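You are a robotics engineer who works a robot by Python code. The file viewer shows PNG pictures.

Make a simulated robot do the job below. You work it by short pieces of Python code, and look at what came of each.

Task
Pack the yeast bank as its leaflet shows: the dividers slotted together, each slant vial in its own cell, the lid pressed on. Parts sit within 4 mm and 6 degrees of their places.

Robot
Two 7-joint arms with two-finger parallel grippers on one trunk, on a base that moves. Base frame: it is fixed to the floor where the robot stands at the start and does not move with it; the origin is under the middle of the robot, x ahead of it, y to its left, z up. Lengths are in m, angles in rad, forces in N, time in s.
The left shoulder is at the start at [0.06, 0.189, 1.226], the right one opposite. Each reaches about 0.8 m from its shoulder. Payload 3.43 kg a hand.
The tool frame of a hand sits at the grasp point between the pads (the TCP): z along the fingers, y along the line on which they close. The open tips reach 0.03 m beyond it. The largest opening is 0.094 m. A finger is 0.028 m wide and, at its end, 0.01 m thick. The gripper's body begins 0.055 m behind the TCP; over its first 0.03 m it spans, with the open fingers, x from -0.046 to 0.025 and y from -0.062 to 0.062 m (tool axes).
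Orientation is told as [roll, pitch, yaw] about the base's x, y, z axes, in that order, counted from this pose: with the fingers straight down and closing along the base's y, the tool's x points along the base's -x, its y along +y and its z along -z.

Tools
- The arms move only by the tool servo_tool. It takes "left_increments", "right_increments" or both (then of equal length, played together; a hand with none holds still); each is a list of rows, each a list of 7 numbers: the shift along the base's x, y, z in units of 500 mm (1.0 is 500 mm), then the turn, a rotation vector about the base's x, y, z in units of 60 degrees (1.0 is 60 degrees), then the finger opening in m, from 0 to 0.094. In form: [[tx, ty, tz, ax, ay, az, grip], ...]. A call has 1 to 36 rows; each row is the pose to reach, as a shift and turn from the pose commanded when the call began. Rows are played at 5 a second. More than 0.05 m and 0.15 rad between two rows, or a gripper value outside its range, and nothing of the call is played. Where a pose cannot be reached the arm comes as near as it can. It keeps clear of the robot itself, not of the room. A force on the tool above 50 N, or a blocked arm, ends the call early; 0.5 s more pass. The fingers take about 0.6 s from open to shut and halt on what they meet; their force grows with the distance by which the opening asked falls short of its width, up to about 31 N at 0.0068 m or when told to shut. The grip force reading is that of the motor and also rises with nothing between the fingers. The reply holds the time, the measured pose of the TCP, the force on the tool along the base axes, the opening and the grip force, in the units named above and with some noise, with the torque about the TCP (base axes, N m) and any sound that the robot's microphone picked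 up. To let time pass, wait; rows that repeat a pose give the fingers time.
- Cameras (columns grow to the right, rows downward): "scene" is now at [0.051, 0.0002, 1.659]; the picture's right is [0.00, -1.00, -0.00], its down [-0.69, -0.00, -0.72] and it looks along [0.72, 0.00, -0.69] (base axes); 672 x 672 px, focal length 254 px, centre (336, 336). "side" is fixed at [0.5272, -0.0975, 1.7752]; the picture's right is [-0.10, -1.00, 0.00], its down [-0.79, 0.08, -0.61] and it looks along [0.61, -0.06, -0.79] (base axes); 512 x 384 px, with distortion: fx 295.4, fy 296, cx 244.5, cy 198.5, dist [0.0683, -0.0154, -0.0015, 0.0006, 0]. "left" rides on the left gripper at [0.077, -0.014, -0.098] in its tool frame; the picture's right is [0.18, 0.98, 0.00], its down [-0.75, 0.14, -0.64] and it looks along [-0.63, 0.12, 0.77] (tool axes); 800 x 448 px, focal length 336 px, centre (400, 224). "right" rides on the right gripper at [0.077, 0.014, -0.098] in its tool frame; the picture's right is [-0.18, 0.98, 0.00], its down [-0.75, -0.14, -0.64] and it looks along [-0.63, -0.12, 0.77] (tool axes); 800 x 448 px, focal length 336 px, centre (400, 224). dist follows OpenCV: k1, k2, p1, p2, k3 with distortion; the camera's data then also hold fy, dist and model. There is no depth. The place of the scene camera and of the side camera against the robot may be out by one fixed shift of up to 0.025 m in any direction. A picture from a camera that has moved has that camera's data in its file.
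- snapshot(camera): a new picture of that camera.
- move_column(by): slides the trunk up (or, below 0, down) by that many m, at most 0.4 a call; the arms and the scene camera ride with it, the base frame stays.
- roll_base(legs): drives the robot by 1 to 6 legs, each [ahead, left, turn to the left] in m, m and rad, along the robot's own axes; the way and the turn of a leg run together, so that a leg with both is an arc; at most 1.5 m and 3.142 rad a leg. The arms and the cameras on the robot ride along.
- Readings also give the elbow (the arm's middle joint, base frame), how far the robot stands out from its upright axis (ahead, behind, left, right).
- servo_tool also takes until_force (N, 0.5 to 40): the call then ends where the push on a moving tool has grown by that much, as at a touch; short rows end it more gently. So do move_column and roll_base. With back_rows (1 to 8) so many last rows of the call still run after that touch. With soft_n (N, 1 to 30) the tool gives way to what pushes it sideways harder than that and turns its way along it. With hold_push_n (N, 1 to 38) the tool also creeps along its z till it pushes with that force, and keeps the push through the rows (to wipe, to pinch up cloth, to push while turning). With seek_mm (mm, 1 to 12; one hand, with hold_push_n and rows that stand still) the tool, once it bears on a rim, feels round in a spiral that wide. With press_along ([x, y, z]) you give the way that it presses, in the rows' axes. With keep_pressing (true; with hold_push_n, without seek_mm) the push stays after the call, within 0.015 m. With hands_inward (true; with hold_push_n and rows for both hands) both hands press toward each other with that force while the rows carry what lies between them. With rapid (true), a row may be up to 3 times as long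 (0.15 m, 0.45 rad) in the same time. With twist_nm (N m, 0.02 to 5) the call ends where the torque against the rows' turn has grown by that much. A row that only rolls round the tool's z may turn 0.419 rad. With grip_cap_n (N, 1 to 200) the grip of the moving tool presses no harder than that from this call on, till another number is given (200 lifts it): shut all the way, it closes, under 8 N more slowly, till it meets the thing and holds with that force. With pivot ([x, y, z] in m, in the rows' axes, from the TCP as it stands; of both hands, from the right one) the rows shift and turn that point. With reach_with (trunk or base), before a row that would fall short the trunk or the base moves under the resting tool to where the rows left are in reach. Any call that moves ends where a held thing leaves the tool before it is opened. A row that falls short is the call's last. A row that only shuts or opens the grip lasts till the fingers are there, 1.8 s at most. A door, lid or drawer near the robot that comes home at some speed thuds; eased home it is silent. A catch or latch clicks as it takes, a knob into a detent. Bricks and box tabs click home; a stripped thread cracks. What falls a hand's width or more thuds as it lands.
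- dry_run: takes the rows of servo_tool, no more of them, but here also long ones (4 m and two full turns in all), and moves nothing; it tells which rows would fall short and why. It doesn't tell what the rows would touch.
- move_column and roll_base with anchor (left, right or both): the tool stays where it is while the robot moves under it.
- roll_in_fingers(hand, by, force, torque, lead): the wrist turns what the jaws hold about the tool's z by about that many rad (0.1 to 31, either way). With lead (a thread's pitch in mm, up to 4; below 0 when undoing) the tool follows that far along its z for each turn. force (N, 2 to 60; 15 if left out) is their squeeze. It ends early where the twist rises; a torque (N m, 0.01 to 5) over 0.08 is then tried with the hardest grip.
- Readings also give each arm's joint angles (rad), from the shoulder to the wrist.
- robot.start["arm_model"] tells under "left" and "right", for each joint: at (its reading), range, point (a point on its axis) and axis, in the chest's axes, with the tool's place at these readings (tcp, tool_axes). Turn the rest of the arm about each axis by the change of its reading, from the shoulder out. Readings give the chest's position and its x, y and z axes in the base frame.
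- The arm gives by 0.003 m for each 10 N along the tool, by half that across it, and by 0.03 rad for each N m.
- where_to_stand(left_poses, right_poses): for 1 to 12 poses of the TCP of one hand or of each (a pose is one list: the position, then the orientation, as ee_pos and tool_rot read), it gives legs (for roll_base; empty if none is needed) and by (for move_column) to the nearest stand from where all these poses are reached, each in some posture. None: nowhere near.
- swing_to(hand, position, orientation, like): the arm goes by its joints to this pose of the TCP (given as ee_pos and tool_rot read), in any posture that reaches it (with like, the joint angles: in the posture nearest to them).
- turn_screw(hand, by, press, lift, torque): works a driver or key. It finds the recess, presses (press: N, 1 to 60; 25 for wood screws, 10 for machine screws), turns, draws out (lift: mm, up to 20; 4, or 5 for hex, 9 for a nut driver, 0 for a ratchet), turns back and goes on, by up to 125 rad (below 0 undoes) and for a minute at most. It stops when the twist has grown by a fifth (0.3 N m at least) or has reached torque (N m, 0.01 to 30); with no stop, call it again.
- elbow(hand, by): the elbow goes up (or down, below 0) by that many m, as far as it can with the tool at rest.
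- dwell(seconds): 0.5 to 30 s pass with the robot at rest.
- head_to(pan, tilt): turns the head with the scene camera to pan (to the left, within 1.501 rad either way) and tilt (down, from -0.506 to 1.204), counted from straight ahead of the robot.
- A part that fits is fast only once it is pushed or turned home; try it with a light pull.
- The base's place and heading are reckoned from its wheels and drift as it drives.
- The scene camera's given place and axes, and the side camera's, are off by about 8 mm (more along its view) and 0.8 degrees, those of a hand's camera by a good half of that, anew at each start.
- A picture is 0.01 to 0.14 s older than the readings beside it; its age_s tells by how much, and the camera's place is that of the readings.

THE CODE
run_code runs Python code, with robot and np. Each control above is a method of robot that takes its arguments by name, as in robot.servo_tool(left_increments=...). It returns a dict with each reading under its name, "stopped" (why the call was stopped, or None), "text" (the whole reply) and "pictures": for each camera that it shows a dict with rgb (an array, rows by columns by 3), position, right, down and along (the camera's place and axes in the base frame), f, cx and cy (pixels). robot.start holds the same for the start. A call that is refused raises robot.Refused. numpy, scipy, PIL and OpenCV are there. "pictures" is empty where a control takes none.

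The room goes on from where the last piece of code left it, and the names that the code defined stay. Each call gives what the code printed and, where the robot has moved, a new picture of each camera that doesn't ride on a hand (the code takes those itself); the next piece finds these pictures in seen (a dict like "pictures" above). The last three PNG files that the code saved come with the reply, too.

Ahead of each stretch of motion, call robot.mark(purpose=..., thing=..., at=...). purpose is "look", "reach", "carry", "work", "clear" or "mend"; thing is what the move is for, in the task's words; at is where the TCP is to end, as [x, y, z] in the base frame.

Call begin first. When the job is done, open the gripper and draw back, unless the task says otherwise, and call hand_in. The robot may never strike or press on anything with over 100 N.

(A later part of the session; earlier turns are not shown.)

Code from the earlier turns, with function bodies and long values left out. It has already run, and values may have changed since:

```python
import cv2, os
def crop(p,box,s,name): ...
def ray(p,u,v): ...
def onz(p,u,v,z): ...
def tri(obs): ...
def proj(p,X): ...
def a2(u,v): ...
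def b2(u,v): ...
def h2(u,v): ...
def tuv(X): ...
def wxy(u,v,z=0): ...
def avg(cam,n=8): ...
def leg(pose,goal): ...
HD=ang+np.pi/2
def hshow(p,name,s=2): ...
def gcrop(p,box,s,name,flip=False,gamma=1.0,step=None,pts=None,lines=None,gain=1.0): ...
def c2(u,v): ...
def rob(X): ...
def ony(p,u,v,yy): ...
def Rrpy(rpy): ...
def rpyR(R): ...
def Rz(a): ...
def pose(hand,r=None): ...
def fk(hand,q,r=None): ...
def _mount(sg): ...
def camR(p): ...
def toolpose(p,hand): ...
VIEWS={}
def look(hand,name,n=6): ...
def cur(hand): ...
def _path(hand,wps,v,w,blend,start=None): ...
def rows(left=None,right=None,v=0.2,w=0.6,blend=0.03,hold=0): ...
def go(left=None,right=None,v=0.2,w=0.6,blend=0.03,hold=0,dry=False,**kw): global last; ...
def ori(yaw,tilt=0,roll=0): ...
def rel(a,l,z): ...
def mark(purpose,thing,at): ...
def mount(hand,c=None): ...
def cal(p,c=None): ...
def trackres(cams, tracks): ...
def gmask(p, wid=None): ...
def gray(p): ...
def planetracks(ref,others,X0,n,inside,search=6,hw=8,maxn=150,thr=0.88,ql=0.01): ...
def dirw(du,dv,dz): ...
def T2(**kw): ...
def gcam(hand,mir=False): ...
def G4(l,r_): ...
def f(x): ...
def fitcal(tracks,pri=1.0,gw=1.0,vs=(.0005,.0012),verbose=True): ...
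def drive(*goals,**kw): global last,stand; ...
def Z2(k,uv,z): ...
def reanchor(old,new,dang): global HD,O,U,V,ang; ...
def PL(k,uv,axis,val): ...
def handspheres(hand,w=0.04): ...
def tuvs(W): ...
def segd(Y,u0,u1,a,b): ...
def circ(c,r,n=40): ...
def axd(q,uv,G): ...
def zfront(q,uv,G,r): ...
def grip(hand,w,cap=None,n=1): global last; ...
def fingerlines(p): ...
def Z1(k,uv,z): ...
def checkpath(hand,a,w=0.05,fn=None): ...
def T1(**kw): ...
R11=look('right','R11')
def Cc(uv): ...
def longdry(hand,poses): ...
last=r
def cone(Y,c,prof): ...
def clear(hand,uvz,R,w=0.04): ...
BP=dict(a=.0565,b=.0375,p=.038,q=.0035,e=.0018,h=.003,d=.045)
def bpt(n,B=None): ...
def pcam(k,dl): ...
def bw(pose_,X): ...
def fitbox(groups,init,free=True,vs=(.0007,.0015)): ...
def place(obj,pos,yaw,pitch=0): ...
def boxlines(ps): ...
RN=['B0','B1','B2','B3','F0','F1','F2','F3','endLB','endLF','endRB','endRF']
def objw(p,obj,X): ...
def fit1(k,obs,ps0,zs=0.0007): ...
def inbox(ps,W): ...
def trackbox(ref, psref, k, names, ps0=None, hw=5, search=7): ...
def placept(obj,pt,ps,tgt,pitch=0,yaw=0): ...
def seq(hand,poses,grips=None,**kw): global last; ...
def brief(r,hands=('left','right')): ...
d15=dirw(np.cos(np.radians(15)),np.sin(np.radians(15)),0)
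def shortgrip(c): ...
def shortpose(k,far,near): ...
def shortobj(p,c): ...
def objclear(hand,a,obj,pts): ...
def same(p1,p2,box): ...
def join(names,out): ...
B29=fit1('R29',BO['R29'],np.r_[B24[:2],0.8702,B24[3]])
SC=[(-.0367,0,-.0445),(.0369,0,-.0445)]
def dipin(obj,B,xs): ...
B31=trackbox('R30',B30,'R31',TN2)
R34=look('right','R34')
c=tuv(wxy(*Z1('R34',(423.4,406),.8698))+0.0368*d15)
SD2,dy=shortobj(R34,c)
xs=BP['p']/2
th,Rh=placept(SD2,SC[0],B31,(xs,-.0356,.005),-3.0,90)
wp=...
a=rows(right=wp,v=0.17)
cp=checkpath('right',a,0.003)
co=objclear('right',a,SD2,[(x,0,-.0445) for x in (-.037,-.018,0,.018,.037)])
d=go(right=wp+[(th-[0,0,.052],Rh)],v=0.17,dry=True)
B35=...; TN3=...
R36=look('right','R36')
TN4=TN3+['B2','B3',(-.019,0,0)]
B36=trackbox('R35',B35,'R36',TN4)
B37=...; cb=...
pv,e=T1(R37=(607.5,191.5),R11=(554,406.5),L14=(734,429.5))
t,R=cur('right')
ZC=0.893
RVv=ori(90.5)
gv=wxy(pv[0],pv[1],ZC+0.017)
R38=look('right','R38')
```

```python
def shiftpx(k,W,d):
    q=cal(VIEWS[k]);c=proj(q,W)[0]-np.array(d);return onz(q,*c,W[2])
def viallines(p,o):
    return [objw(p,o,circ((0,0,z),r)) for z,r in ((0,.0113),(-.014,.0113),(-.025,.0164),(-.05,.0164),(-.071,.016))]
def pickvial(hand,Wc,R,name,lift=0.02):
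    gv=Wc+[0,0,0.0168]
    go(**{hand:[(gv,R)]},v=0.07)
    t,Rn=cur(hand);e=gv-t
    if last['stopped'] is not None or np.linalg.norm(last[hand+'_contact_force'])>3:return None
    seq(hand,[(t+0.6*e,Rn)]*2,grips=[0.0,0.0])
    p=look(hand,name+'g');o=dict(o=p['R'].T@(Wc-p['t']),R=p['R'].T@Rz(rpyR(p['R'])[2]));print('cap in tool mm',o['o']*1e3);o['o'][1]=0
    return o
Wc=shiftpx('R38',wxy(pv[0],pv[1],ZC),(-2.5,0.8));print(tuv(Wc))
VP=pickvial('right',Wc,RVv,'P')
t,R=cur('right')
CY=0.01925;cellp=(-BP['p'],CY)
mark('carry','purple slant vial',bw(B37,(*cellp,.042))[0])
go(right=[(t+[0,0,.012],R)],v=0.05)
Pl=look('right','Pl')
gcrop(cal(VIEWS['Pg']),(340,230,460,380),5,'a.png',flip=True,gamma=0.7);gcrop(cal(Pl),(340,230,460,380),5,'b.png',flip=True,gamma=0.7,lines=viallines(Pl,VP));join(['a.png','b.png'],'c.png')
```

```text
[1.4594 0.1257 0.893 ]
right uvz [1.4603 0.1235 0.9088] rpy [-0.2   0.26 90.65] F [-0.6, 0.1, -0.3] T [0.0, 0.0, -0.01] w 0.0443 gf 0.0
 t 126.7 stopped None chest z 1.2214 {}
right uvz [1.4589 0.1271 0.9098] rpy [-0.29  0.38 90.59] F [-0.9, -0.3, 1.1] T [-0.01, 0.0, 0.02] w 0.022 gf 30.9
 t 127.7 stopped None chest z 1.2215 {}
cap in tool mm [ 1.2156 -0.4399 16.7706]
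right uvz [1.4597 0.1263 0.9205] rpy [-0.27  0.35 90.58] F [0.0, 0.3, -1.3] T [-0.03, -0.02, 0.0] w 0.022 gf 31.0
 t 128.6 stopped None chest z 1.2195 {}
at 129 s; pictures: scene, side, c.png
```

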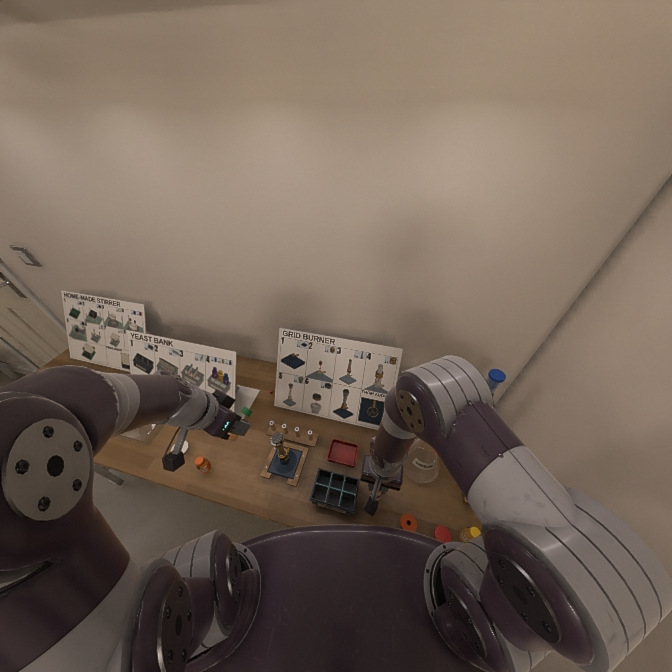

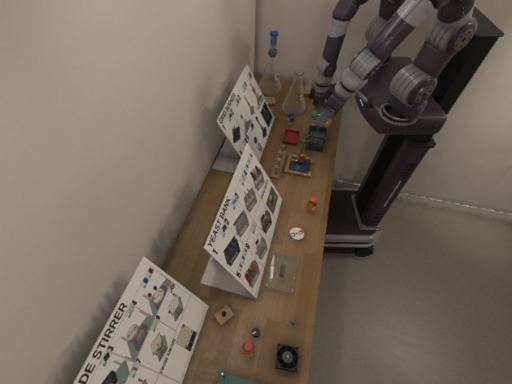

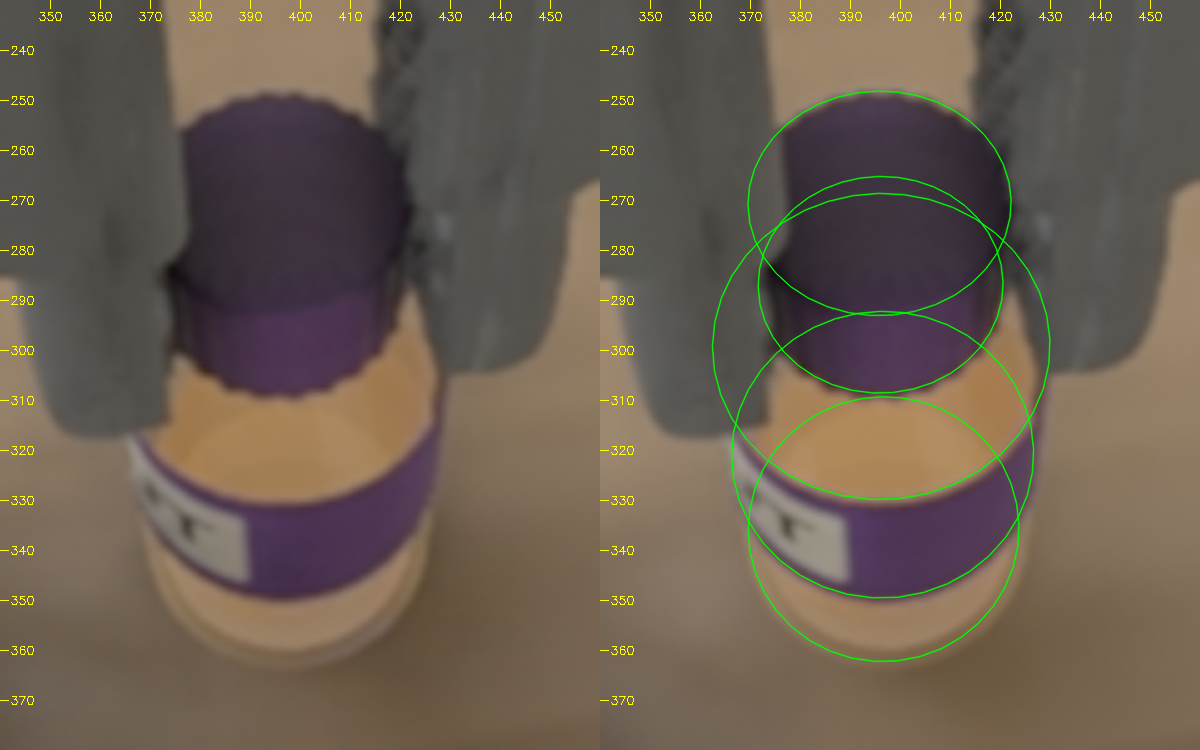

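```python
VP['o']+=[.0005,-.0004,0]
VB=(0,0,-.071)
th,Rh=placept(VP,VB,B37,(*cellp,.005),0,90)
t,R=cur('right')
go(right=[(np.r_[t[:2],th[2]+0.02],R),(th+[0,0,.02],Rh),(th,Rh)],v=0.13,blend=0.02,hold=1)
Ph=look('right','Ph')
TN5=['endLB','endLF','endRB','endRF','B2','B3','F0','F1','F2','F3',(-.019,0,0),(.019,0,0),'rimRB','rimRF','rimLB']
BPh=trackbox('R37',B37,'Ph',TN5);print('bottom in box mm',inbox(BPh,objw(Ph,VP,VB))*1e3,'want',np.array(cellp)*1e3)
gcrop(cal(Ph),(340,240,600,448),4,'a.png',flip=True,gamma=0.65,step=10,lines=viallines(Ph,VP)[3:],pts=bw(BPh,[bpt(n) for n in RN+['rimLB','rimLF','rimRB','rimRF']]))
```

```text
right uvz [1.3104 0.1191 0.9636] rpy [-0.31  0.31 90.55] F [-0.4, 0.1, -0.3] T [0.01, -0.01, 0.0] w 0.022 gf 31.3
 t 131.3 stopped None chest z 1.2195 {}
8 of 15
box [1.3484 0.098  0.8696] yaw 0.55 rms px 0.24
bottom in box mm [[-37.2516  19.706    6.2556]] want [-38.4623  19.25  ]
at 131 s; pictures: scene, side, a.png
```

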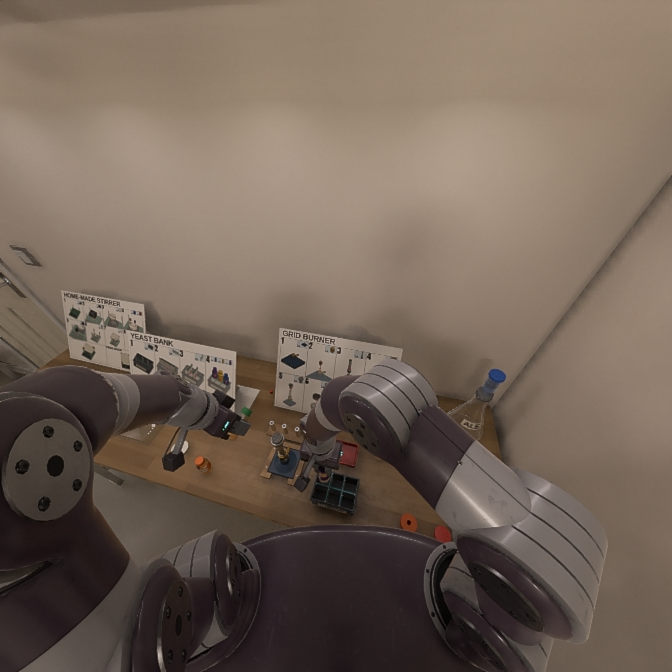

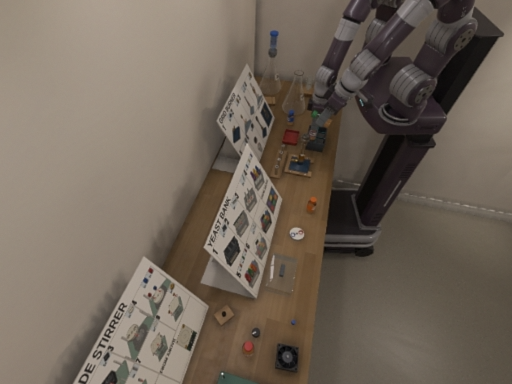

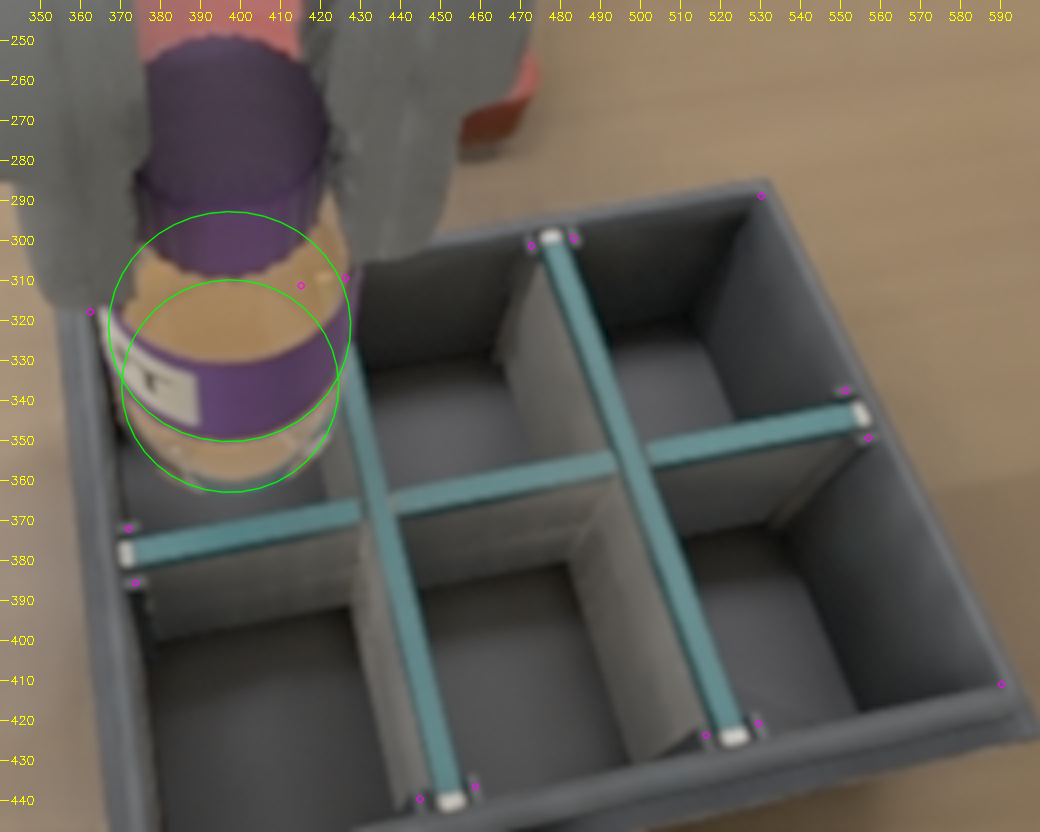

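```python
def lower(hand,obj,B,cell,yaw=90,name='X',ref=None):
    zs=(.004,.001,-.002,-.006,-.011,-.016,-.021,-.026,-.031,-.036,-.040,-.043,-.045,-.047,-.049)
    seq(hand,[placept(obj,VB,B,(*cell,z),0,yaw) for z in zs],until_force=4.5)
    p=look(hand,name+'d');Bn=trackbox(ref,B,name+'d',TN5);b=inbox(Bn,objw(p,obj,VB))[0];print('bottom in box mm',b*1e3);return Bn,b
BPd,b=lower('right',VP,BPh,cellp,name='P',ref='Ph')
gcrop(VIEWS['Pd'],(320,190,660,448),2.5,'a.png',flip=True,gamma=0.65)
print('yellow',T2(R11=(1087,442),R11b=(0,0)) if False else Z2('R11',(1087,442),ZC),'blue',T2(L14=(1286,670),R15=(303,413)))
gcrop(R11,(500,195,580,275),6,'b.png',flip=True,gamma=0.8)
```

```text
right uvz [1.3083 0.1197 0.9125] rpy [-0.25  0.3  90.58] F [-0.7, 0.2, -0.2] T [0.02, 0.02, 0.01] w 0.022 gf 30.8
 t 134.8 stopped stopped in row 15 (right hand): the force on the tool changed by as much as was asked; the commanded pose now lies on the row's line, as far along as the tool got chest z 1.2195 {}
11 of 15
box [1.3468 0.0993 0.8691] yaw 0.58 rms px 0.31
bottom in box mm [-37.7988  19.1528 -44.4317]
yellow [1.7035 0.0879 0.893 ] blue (array([1.4533, 0.2391, 0.8947]), [0.0002, 0.0002])
at 135 s; pictures: scene, side, a.png, b.png
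```

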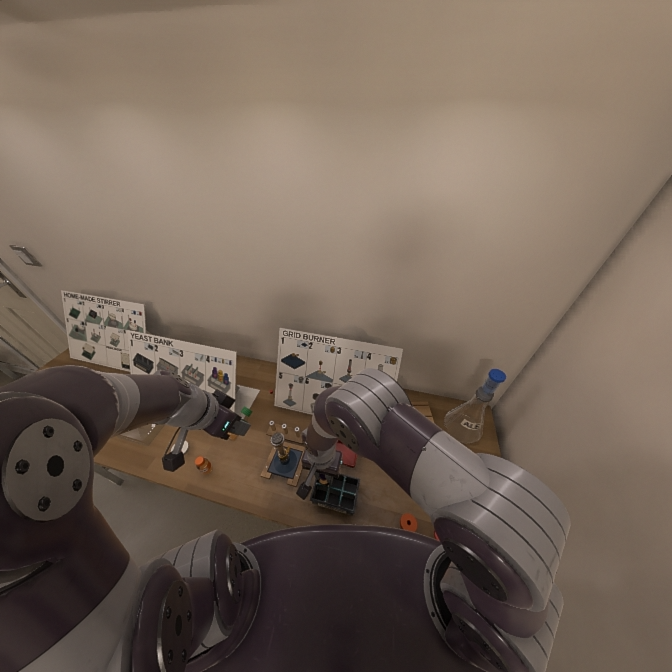

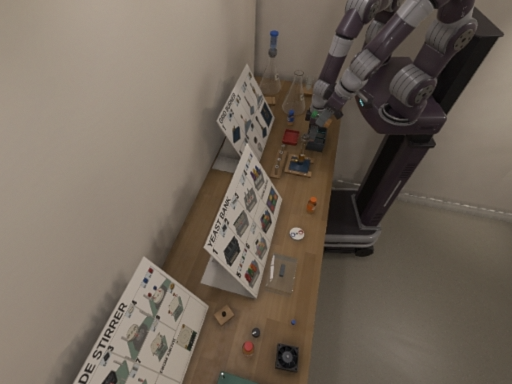

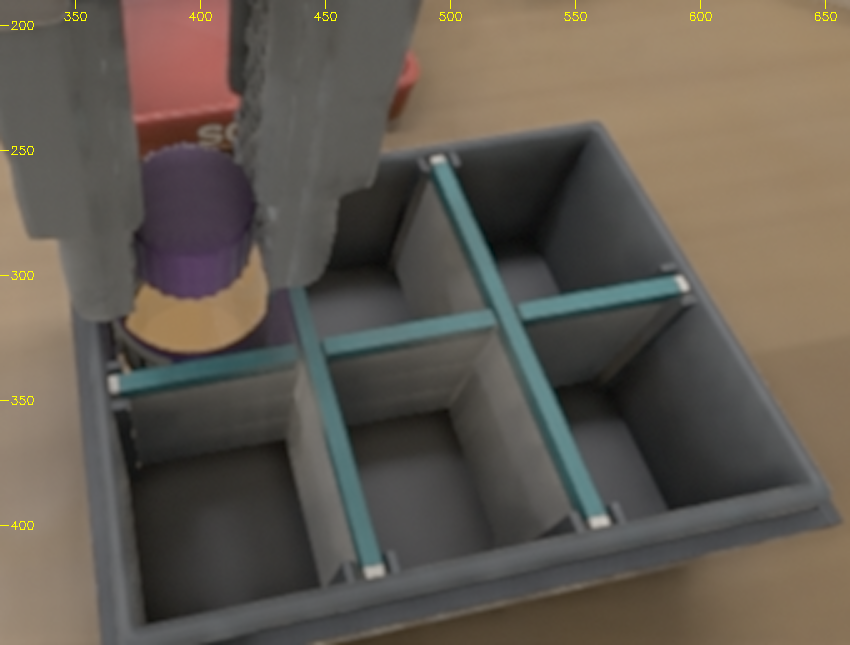

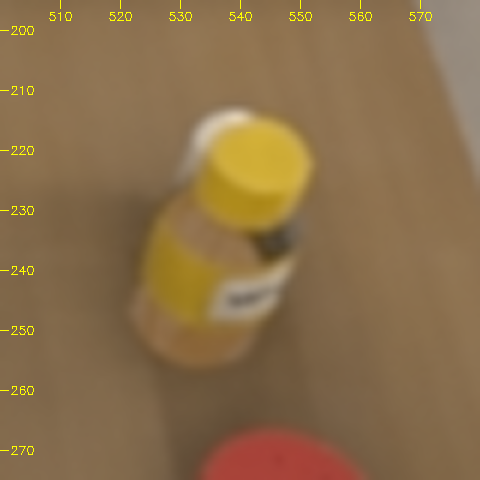

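```python
t,R=cur('right')
mark('clear','purple slant vial',t+[0,0,.04])
grip('right',0.032)
yv_=wxy(1.7035,.0879,ZC)
for yaw in (90,60,125):
    wp=[(t+[0,0,.04],R),(wxy(1.48,.13,.955),ori(90+(yaw-90)*.4),0.04),(wxy(1.61,.13,.955),ori(90+(yaw-90)*.8)),(yv_+[0,0,.052],ori(yaw),0.044)]
    print(yaw,checkpath('right',rows(right=wp,v=0.16),0.044))
    go(right=wp+[(yv_+[0,0,.017],ori(yaw))],v=0.16,dry=True)
```

```text
right uvz [1.3087 0.1208 0.9135] rpy [-0.32  0.42 90.62] F [-0.4, -0.3, 1.3] T [-0.02, 0.02, -0.04] w 0.0317 gf 0.0
 t 135.3 stopped None chest z 1.2195 {'left_mean force': [-0.01, -0.09, 0.03], 'right_mean force': [-0.14, 0.14, -0.34]}
90 {'wall': 0.35, 'wall2': 0.085, 'l2': 0.303, 'l3': 0.2, 'saison': 0.047, 'ale': 0.221, 'burner': 0.064, 'tube': 0.062}
17 rows right hand would fall short: row 9, 10, 11, 12, 13, 14, 15, 16, 17 (row 9: the arm would meet the robot's body; short by 0.004 m and 0.0 rad; another posture of the arm reaches the last pose; with reach_with the robot looks for a place from which the rows are in reach)
60 {'wall': 0.344, 'wall2': 0.079, 'l2': 0.303, 'l3': 0.199, 'saison': 0.041, 'ale': 0.225, 'burner': 0.064, 'tube': 0.074}
17 rows right hand would fall short: row 12, 13, 14, 15, 16, 17 (row 12: the arm would meet the robot's body; short by 0.022 m and 0.035 rad; another posture of the arm reaches the last pose; with reach_with the robot looks for a place from which the rows are in reach)
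125 {'wall': 0.344, 'wall2': 0.076, 'l2': 0.303, 'l3': 0.2, 'saison': 0.041, 'ale': 0.218, 'burner': 0.064, 'tube': 0.051}
17 rows right hand would fall short: row 9, 10, 11, 12, 13, 14, 15, 16, 17 (row 9: the arm would meet the robot's body; short by 0.028 m and 0.052 rad; another posture of the arm reaches the last pose; with reach_with the robot looks for a place from which the rows are in reach)
at 135 s; pictures: scene, side
```

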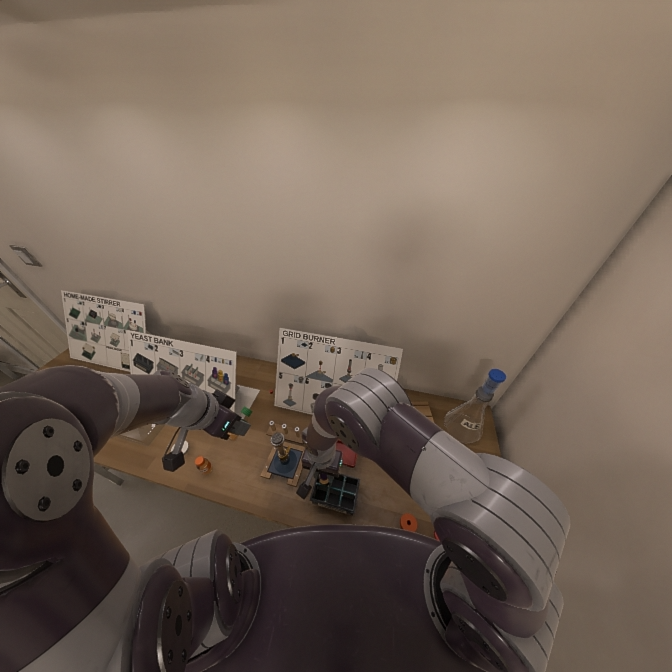

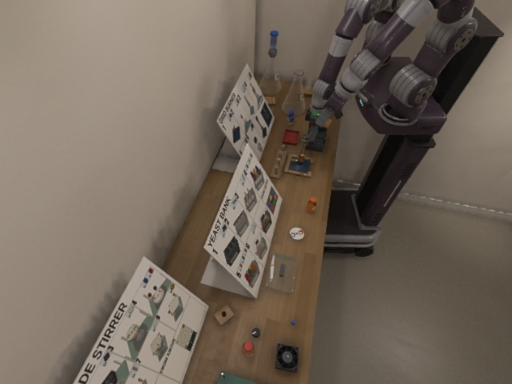

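```python
for ys in ((40,15,15),(30,5,-10),(140,185,170)):
    wp=[(t+[0,0,.04],R),(wxy(1.48,.13,.955),ori(ys[0]),0.04),(wxy(1.61,.14,.955),ori(ys[1])),(yv_+[0,0,.052],ori(ys[2]),0.044)]
    print(ys,checkpath('right',rows(right=wp,v=0.16),0.044))
    go(right=wp+[(yv_+[0,0,.017],ori(ys[2]))],v=0.16,dry=True)
print(last['right_joint angles'],last['stands out'],tuv(np.r_[last['robot x, y, heading'][:2],0]),np.degrees(last['robot x, y, heading'][2]-HD))
```

```text
(40, 15, 15) {'wall': 0.332, 'wall2': 0.085, 'l2': 0.303, 'l3': 0.187, 'saison': 0.029, 'ale': 0.208, 'burner': 0.064, 'tube': 0.052}
20 rows every row is in reach
(30, 5, -10) {'wall': 0.334, 'wall2': 0.086, 'l2': 0.303, 'l3': 0.187, 'saison': 0.031, 'ale': 0.208, 'burner': 0.064, 'tube': 0.05}
21 rows every row is in reach
(140, 185, 170) {'wall': 0.335, 'wall2': 0.03, 'l2': 0.303, 'l3': 0.188, 'saison': 0.033, 'ale': 0.208, 'burner': 0.064, 'tube': 0.05}
22 rows every row is in reach
[-0.761, 0.408, 0.937, 1.489, 0.01, 0.314, 0.997] [0.361, 0.256, 0.33, 0.28] [ 1.4324 -0.163   0.    ] 14.778682877341417
at 135 s; pictures: scene, side
```

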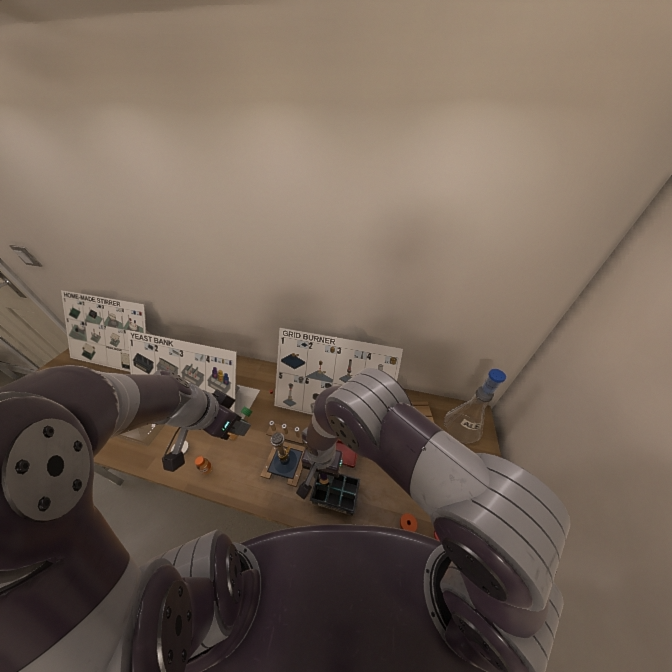

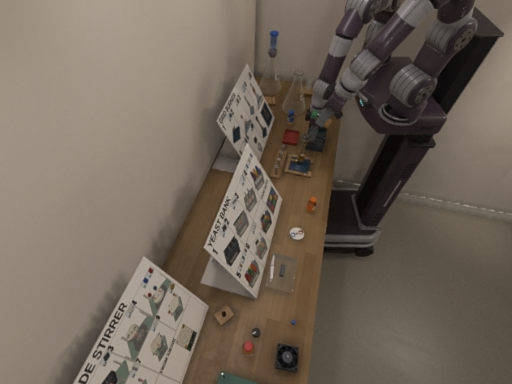

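```python
ys=(40,15,15)
wp=[(t+[0,0,.04],R),(wxy(1.48,.13,.955),ori(ys[0]),0.04),(wxy(1.61,.14,.955),ori(ys[1])),(yv_+[0,0,.052],ori(ys[2]),0.044)]
mark('reach','yellow slant vial',yv_+[0,0,.017])
go(right=wp,v=0.16,blend=0.02,hold=1)
Yh=look('right','Yh');gcrop(cal(Yh),(340,250,460,400),5,'a.png',flip=True,gamma=0.8,lines=[circ(yv_,.0113)])
WE=[(.0551,0,0),(-.0551,0,0)]+[(sx*.01925,sy*.0358,0) for sx in (1,-1) for sy in (1,-1)]
def whitefit(k,ps0,rad=7):
    q=cal(VIEWS[k]);im=cv2.GaussianBlur(q['rgbf'].min(2).astype(np.float32),(0,0),0.8);gm=gmask(q);obs={}
    for n in WE:
        c=proj(q,bw(ps0,n))[0];x,y=np.round(c-.5).astype(int)
        if min(x,y)<rad+5 or x>794-rad or y>442-rad or not gm[y,x]:continue
        sub=im[y-rad:y+rad+1,x-rad:x+rad+1];j,i=np.unravel_index(sub.argmax(),sub.shape)
        if min(i,j)==0 or max(i,j)==2*rad or sub.max()<1.6*np.median(sub):continue
        x+=i-rad;y+=j-rad;sub=im[y-4:y+5,x-4:x+5];w_=np.clip(sub-(0.7*sub.max()),0,None);yy,xx=np.mgrid[-4:5,-4:5]
        obs[n]=(800-(x+.5+(w_*xx).sum()/w_.sum()),448-(y+.5+(w_*yy).sum()/w_.sum()))
    print('white',len(obs));return fit1(k,obs,ps0) if len(obs)>=3 else None
whitefit('Ph',BPh);whitefit('Pd',BPd);whitefit('R37',B37);print(tuv(BPh[:3]),tuv(BPd[:3]),tuv(B37[:3]))
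```

```text
right uvz [1.7052 0.0889 0.9439] rpy [ 0.09 -0.32 15.01] F [0.2, -1.0, -0.8] T [0.04, 0.0, -0.01] w 0.0437 gf 0.0
 t 140.1 stopped None chest z 1.2166 {}
white 4
box [1.348  0.0977 0.8708] yaw 0.29 rms px 0.22
white 4
box [1.3464 0.0987 0.87  ] yaw 0.46 rms px 0.68
white 5
box [1.3502 0.0992 0.8717] yaw 0.36 rms px 0.82
[1.3484 0.098  0.8696] [1.3468 0.0993 0.8691] [1.3501 0.0996 0.8707]
at 140 s; pictures: scene, side, a.png
```

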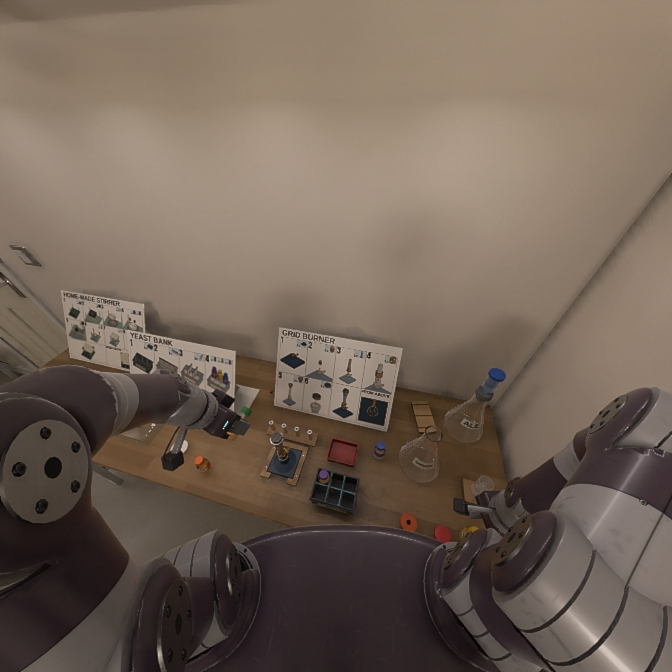

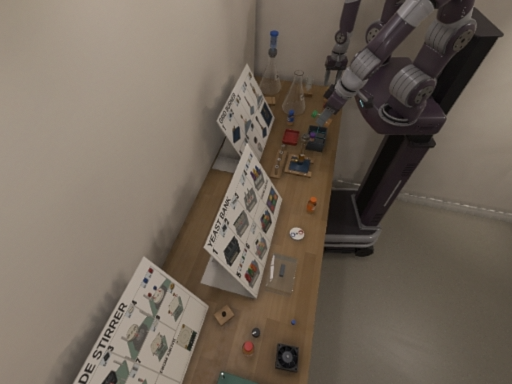

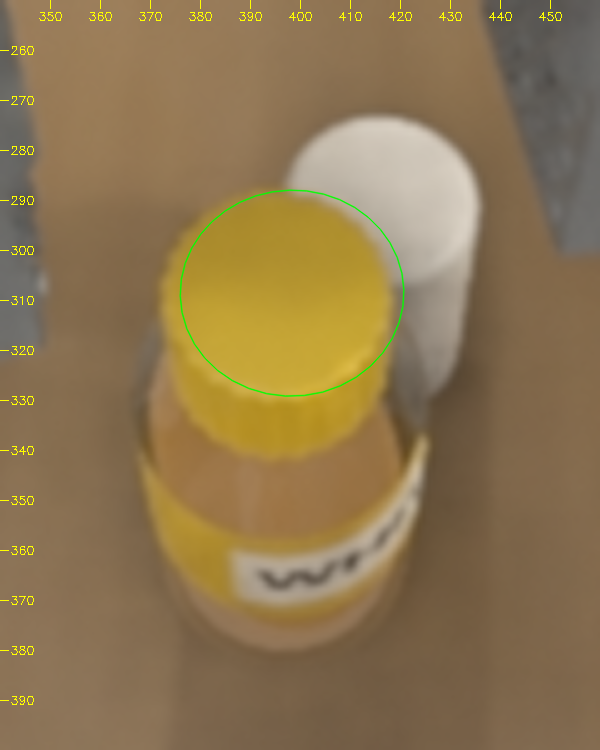

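```python
wc,e=T1(Yh=(416.5,290),R11=(539.2,219.7));print('white top',wc,e)
Wc=shiftpx('Yh',yv_,(-3.2,-0.3));print(tuv(Wc),T1(Yh=(395.2,307.7),R11=(543.3,221.2)))
rr=np.linalg.norm(Z1('Yh',(436,291),wc[2])-wc);print('white r',rr,'gap',np.linalg.norm(wc[:2]-tuv(Wc)[:2])-rr-.0164)
if wc[2]<0.875:
    VY=pickvial('right',Wc,ori(15),'Y')
    t,R=cur('right');celly=(0,CY)
    mark('carry','yellow slant vial',bw(BPd,(*celly,.043))[0])
    go(right=[(t+[0,0,.012],R)],v=0.05)
    Yl=look('right','Yl')
    gcrop(cal(VIEWS['Yg']),(340,230,460,380),5,'a.png',flip=True,gamma=0.7);gcrop(cal(Yl),(340,230,460,380),5,'b.png',flip=True,gamma=0.7,lines=viallines(Yl,VY));join(['a.png','b.png'],'c.png')
```

```text
white top [1.7348 0.0794 0.8582] [0.0006, 0.0006]
[1.7035 0.0895 0.893 ] (array([1.7021, 0.0892, 0.8947]), [0.0004, 0.0004])
white r 0.012815906030737966 gap 0.003618798933073382
right uvz [1.7039 0.0883 0.9089] rpy [-0.    0.37 14.99] F [-0.2, 0.4, -1.3] T [0.0, 0.01, 0.02] w 0.0437 gf 0.1
 t 141.7 stopped None chest z 1.2166 {}
right uvz [1.7039 0.0887 0.9095] rpy [-0.03  0.19 15.03] F [0.4, 0.2, 0.8] T [0.01, 0.0, 0.0] w 0.0212 gf 30.9
 t 142.4 stopped None chest z 1.2166 {}
cap in tool mm [ 0.04    0.8558 16.4511]
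right uvz [1.7016 0.0896 0.9227] rpy [-0.04  0.18 15.03] F [-0.5, -0.3, -0.3] T [-0.02, -0.03, 0.01] w 0.0212 gf 31.4
 t 143.5 stopped None chest z 1.2166 {}
at 144 s; pictures: scene, side, c.png
```

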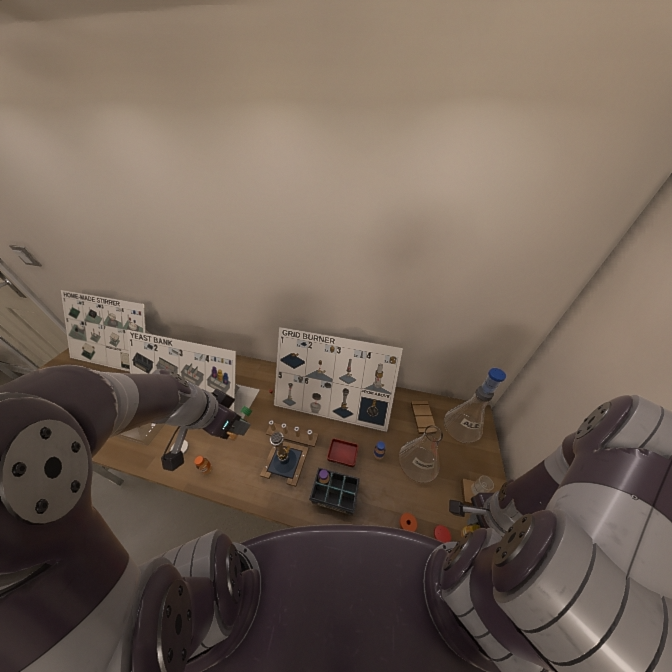

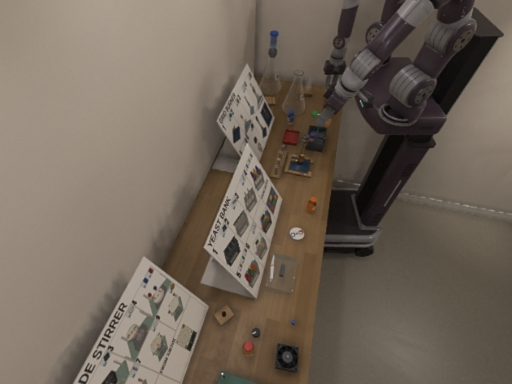

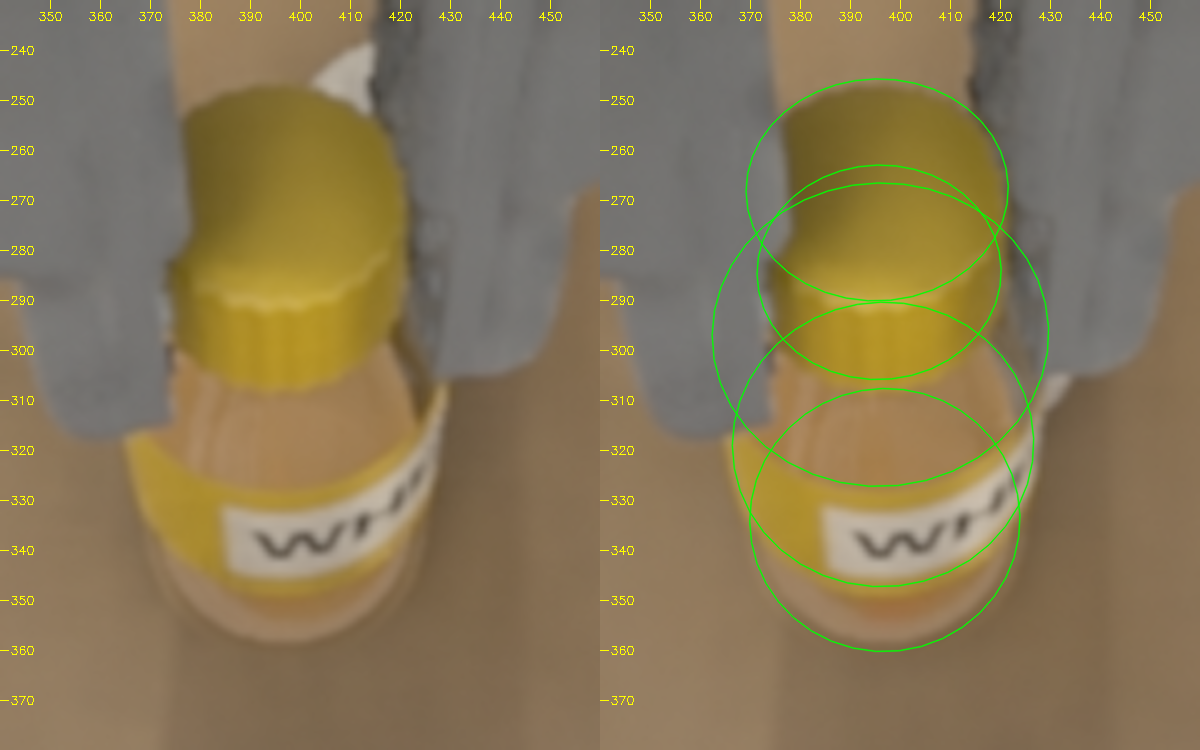

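```python
VY['o']+=[.0007,-.0002,0]
Bm=(BPh+BPd+B37)/3
th,Rh=placept(VY,VB,Bm,(*celly,.005),0,90)
t,R=cur('right')
wp=[(t+[0,0,.04]-0.004*dirw(1,0,0),R),(wxy(1.61,.137,.975),ori(15)),(wxy(1.48,.13,.985),ori(40)),(th+[0,0,.035]+0.004*dirw(1,0,0),Rh),(th,Rh)]
a=rows(right=wp,v=0.15,blend=.02);cp=checkpath('right',a,0.022);co=objclear('right',a,VY,[VB]);print(cp,co)
d=go(right=wp,v=0.15,blend=.02,dry=True)
def hovershow(k,obj,B,name='a.png',box=(280,250,540,448)):
    p=VIEWS[k];gcrop(cal(p),box,3.5,name,flip=True,gamma=0.65,step=20,lines=viallines(p,obj)[3:],pts=bw(B,[bpt(n) for n in RN+['rimLB','rimLF','rimRB','rimRF']]))
if min(cp.values())>0.015 and min(co.values())>0.035 and 'every row' in d['text']:
    go(right=wp,v=0.15,blend=.02,hold=1)
    Yb=look('right','Yb')
    BY=trackbox('Ph',BPh,'Yb',TN5,Bm);whitefit('Yb',BY);print('bottom in box mm',inbox(BY,objw(Yb,VY,VB))*1e3,'want',np.array(celly)*1e3)
    hovershow('Yb',VY,BY)
```

```text
{'wall': 0.334, 'wall2': 0.087, 'l2': 0.347, 'l3': 0.21, 'saison': 0.031, 'ale': 0.211, 'burner': 0.106, 'tube': 0.058} {'saison': 0.065, 'ale': 0.24, 'burner': 0.159, 'tube': 0.088}
20 rows every row is in reach
right uvz [1.3466 0.1171 0.9617] rpy [ 0.21  0.23 90.47] F [-0.4, 0.0, 0.5] T [-0.01, -0.01, -0.01] w 0.0212 gf 30.4
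 t 148.4 stopped None chest z 1.2161 {}
9 of 15
box [1.3476 0.0989 0.8705] yaw 0.6 rms px 0.93
white 3
box [1.3475 0.0985 0.8718] yaw 0.4 rms px 0.2
bottom in box mm [[-0.999  17.3286  3.7761]] want [ 0.   19.25]
at 148 s; pictures: scene, side, a.png
```

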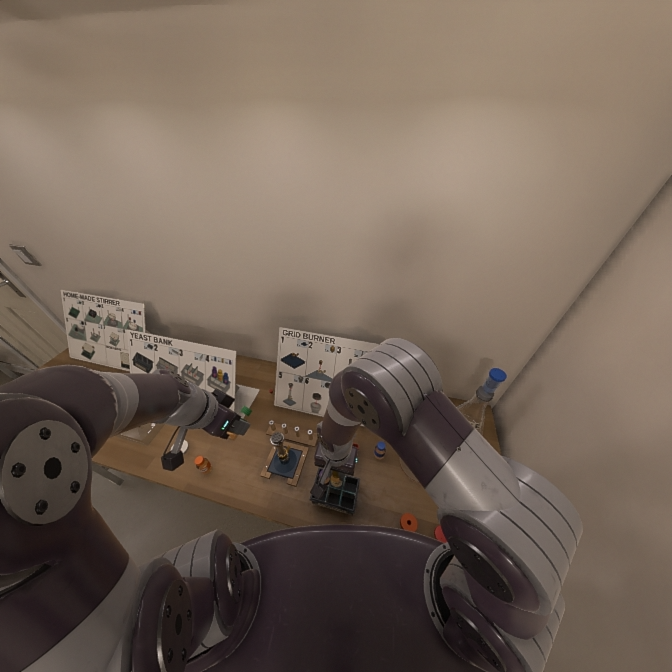

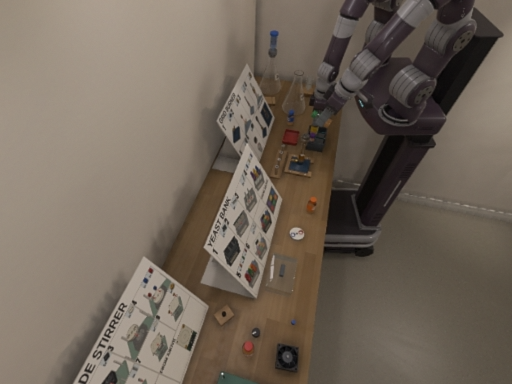

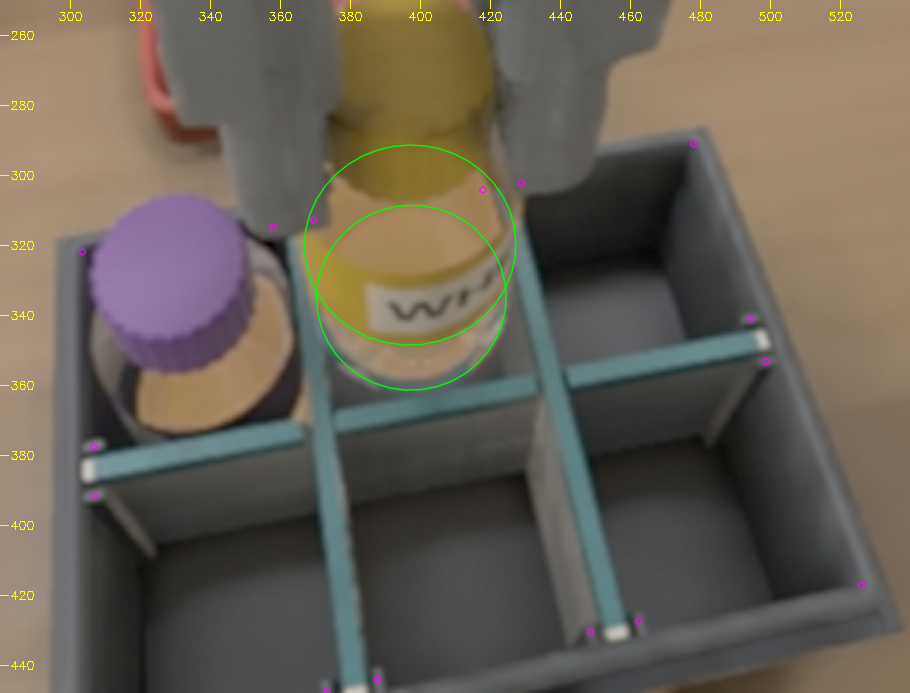

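```python
def aimcell(B,k,obj,cell,g=0.25):
    b=inbox(B,objw(VIEWS[k],obj,VB))[0][:2];return tuple(np.array(cell)+g*(b-cell))
BYd,b=lower('right',VY,BY,aimcell(BY,'Yb',VY,celly),name='Y',ref='Yb')
gcrop(VIEWS['Yd'],(260,190,620,448),2.5,'a.png',flip=True,gamma=0.65)
if b[2]<-0.0425:
    t,R=cur('right')
    mark('clear','yellow slant vial',t+[0,0,.04])
    grip('right',0.028)
    bv=wxy(1.4535,.2395,ZC)
    wp=[(t+[0,0,.035],R),(t+[0,0,.045]+0.03*dirw(1,1,0),R,0.035),(bv+[0,0,.052],ori(90.5),0.044)]
    cp=checkpath('right',rows(right=wp+[(bv+[0,0,.017],ori(90.5))],v=0.14,blend=.02),0.044);print(cp)
    d=go(right=wp+[(bv+[0,0,.017],ori(90.5))],v=0.14,blend=.02,dry=True)
    if min(cp.values())>0.015 and 'every row' in d['text']:
        mark('reach','blue slant vial',bv+[0,0,.017])
        go(right=wp,v=0.14,blend=.02,hold=1)
        Uh=look('right','Uh');gcrop(cal(Uh),(340,250,460,400),5,'b.png',flip=True,gamma=0.8,lines=[circ(bv,.0113)])
```

```text
right uvz [1.3482 0.1198 0.9137] rpy [-0.36  0.19 90.49] F [-0.5, 0.4, -0.3] T [-0.01, 0.01, 0.03] w 0.0212 gf 31.1
 t 151.9 stopped stopped in row 15 (right hand): the force on the tool changed by as much as was asked; the commanded pose now lies on the row's line, as far along as the tool got chest z 1.2161 {}
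8 of 15
box [1.347  0.1001 0.8702] yaw 0.63 rms px 0.25
bottom in box mm [  2.1302  18.8921 -43.9163]
right uvz [1.3483 0.119  0.9136] rpy [-0.41  0.13 90.4 ] F [-0.3, -0.2, -0.3] T [-0.02, 0.03, 0.02] w 0.0282 gf 0.0
 t 152.6 stopped None chest z 1.2161 {'left_mean force': [0.24, -0.31, -0.25], 'right_mean force': [-0.3, -0.24, -0.25]}
{'wall': 0.24, 'wall2': 0.334, 'l2': 0.34, 'l3': 0.088, 'saison': 0.04, 'ale': 0.225, 'burner': 0.104, 'tube': 0.218}
11 rows every row is in reach
right uvz [1.4537 0.242  0.9449] rpy [ 0.06 -0.02 90.61] F [-0.2, -0.2, 1.2] T [0.01, -0.01, 0.05] w 0.0422 gf 0.1
 t 155.0 stopped None chest z 1.2171 {}
at 155 s; pictures: scene, side, a.png, b.png
```

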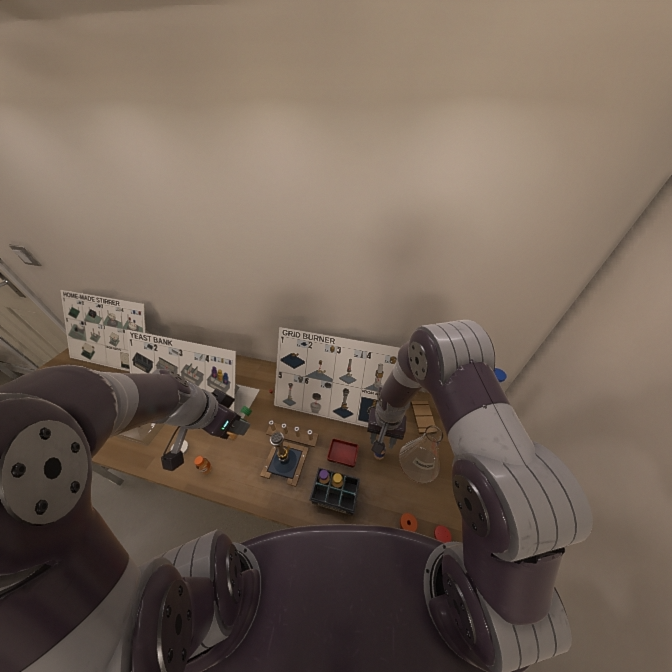

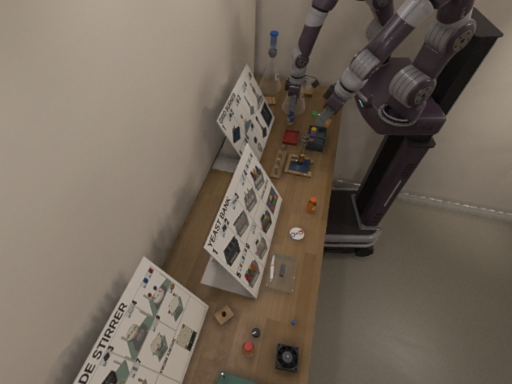

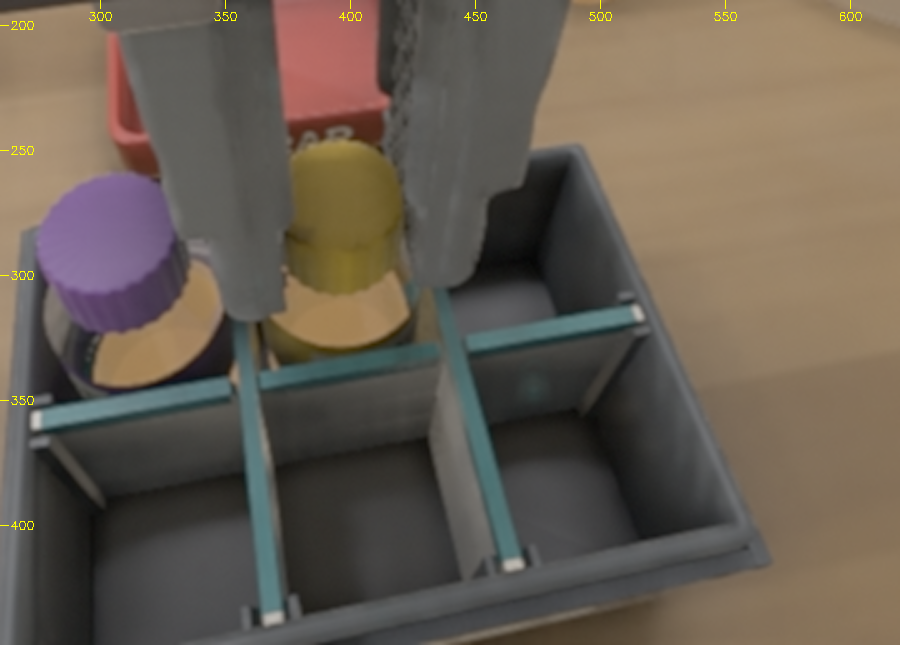

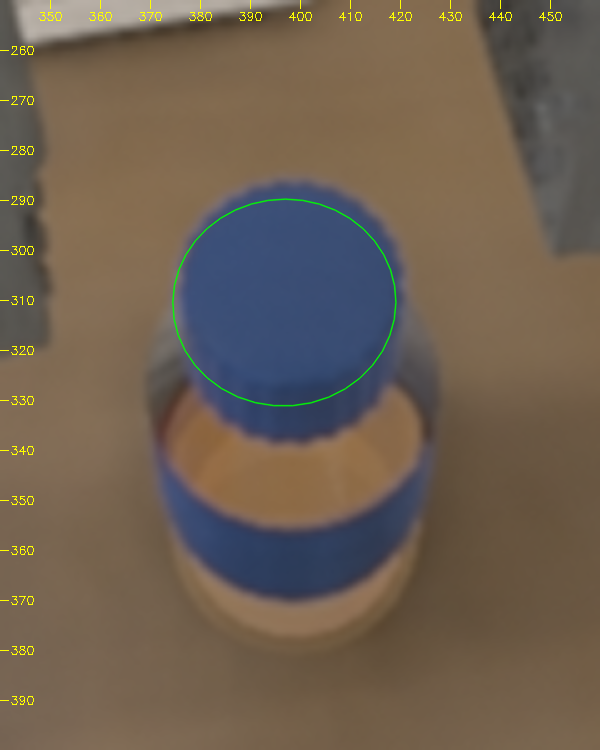

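```python
Wc=shiftpx('Uh',bv,(1.6,-3.5));print(tuv(Wc))
VU=pickvial('right',Wc,ori(90.5),'U')
t,R=cur('right');cellu=(BP['p'],CY)
mark('carry','blue slant vial',bw(BYd,(*cellu,.043))[0])
VU['o']+=[.0005,-.0003,0]
Bm=(BY+BYd)/2
th,Rh=placept(VU,VB,Bm,(*cellu,.005),0,90)
if 0.02<last['right_gripper_width']<0.0226:
    go(right=[(t+[0,0,.012],R)],v=0.05)
    if last['stopped'] is None:
        go(right=[(t+[0,0,.05]-0.01*dirw(.3,1,0),R),(th+[0,0,.03]+0.012*dirw(1,.6,0),Rh),(th,Rh)],v=0.12,blend=.02,hold=1)
    Ub=look('right','Ub')
    BU=trackbox('Yb',BY,'Ub',TN5,Bm);print('bottom in box mm',inbox(BU,objw(Ub,VU,VB))*1e3,'want',np.array(cellu)*1e3)
    gcrop(cal(Ub),(225,240,490,448),4.5,'a.png',flip=True,gamma=0.65,step=20,lines=viallines(Ub,VU),pts=bw(BU,[bpt(n) for n in RN+['rimLB','rimLF','rimRB','rimRF']]))
```

```text
[1.4546 0.2413 0.893 ]
right uvz [1.4565 0.24   0.91  ] rpy [-0.1   0.08 90.56] F [0.1, 0.1, -0.7] T [0.0, 0.01, -0.03] w 0.0422 gf 0.0
 t 156.3 stopped None chest z 1.2171 {}
right uvz [1.4547 0.241  0.9086] rpy [-0.09  0.13 90.48] F [-1.0, -0.2, -0.5] T [0.02, -0.04, -0.01] w 0.0215 gf 31.0
 t 157.3 stopped None chest z 1.2171 {}
cap in tool mm [-0.2895  0.1322 15.6487]
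right uvz [1.4552 0.2395 0.9211] rpy [-0.1   0.13 90.47] F [-0.7, 0.1, -0.1] T [0.0, -0.03, -0.02] w 0.0215 gf 30.9
 t 158.5 stopped None chest z 1.2171 {}
right uvz [1.3837 0.1207 0.9624] rpy [ 0.06  0.15 90.54] F [-0.3, 0.4, -1.0] T [-0.01, 0.0, -0.02] w 0.0215 gf 31.2
 t 161.0 stopped None chest z 1.2171 {}
5 of 15
box [1.3483 0.0986 0.8695] yaw 0.6 rms px 2.45
bottom in box mm [[35.7069 21.5232  6.2484]] want [38.4623 19.25  ]
at 161 s; pictures: scene, side, a.png
```

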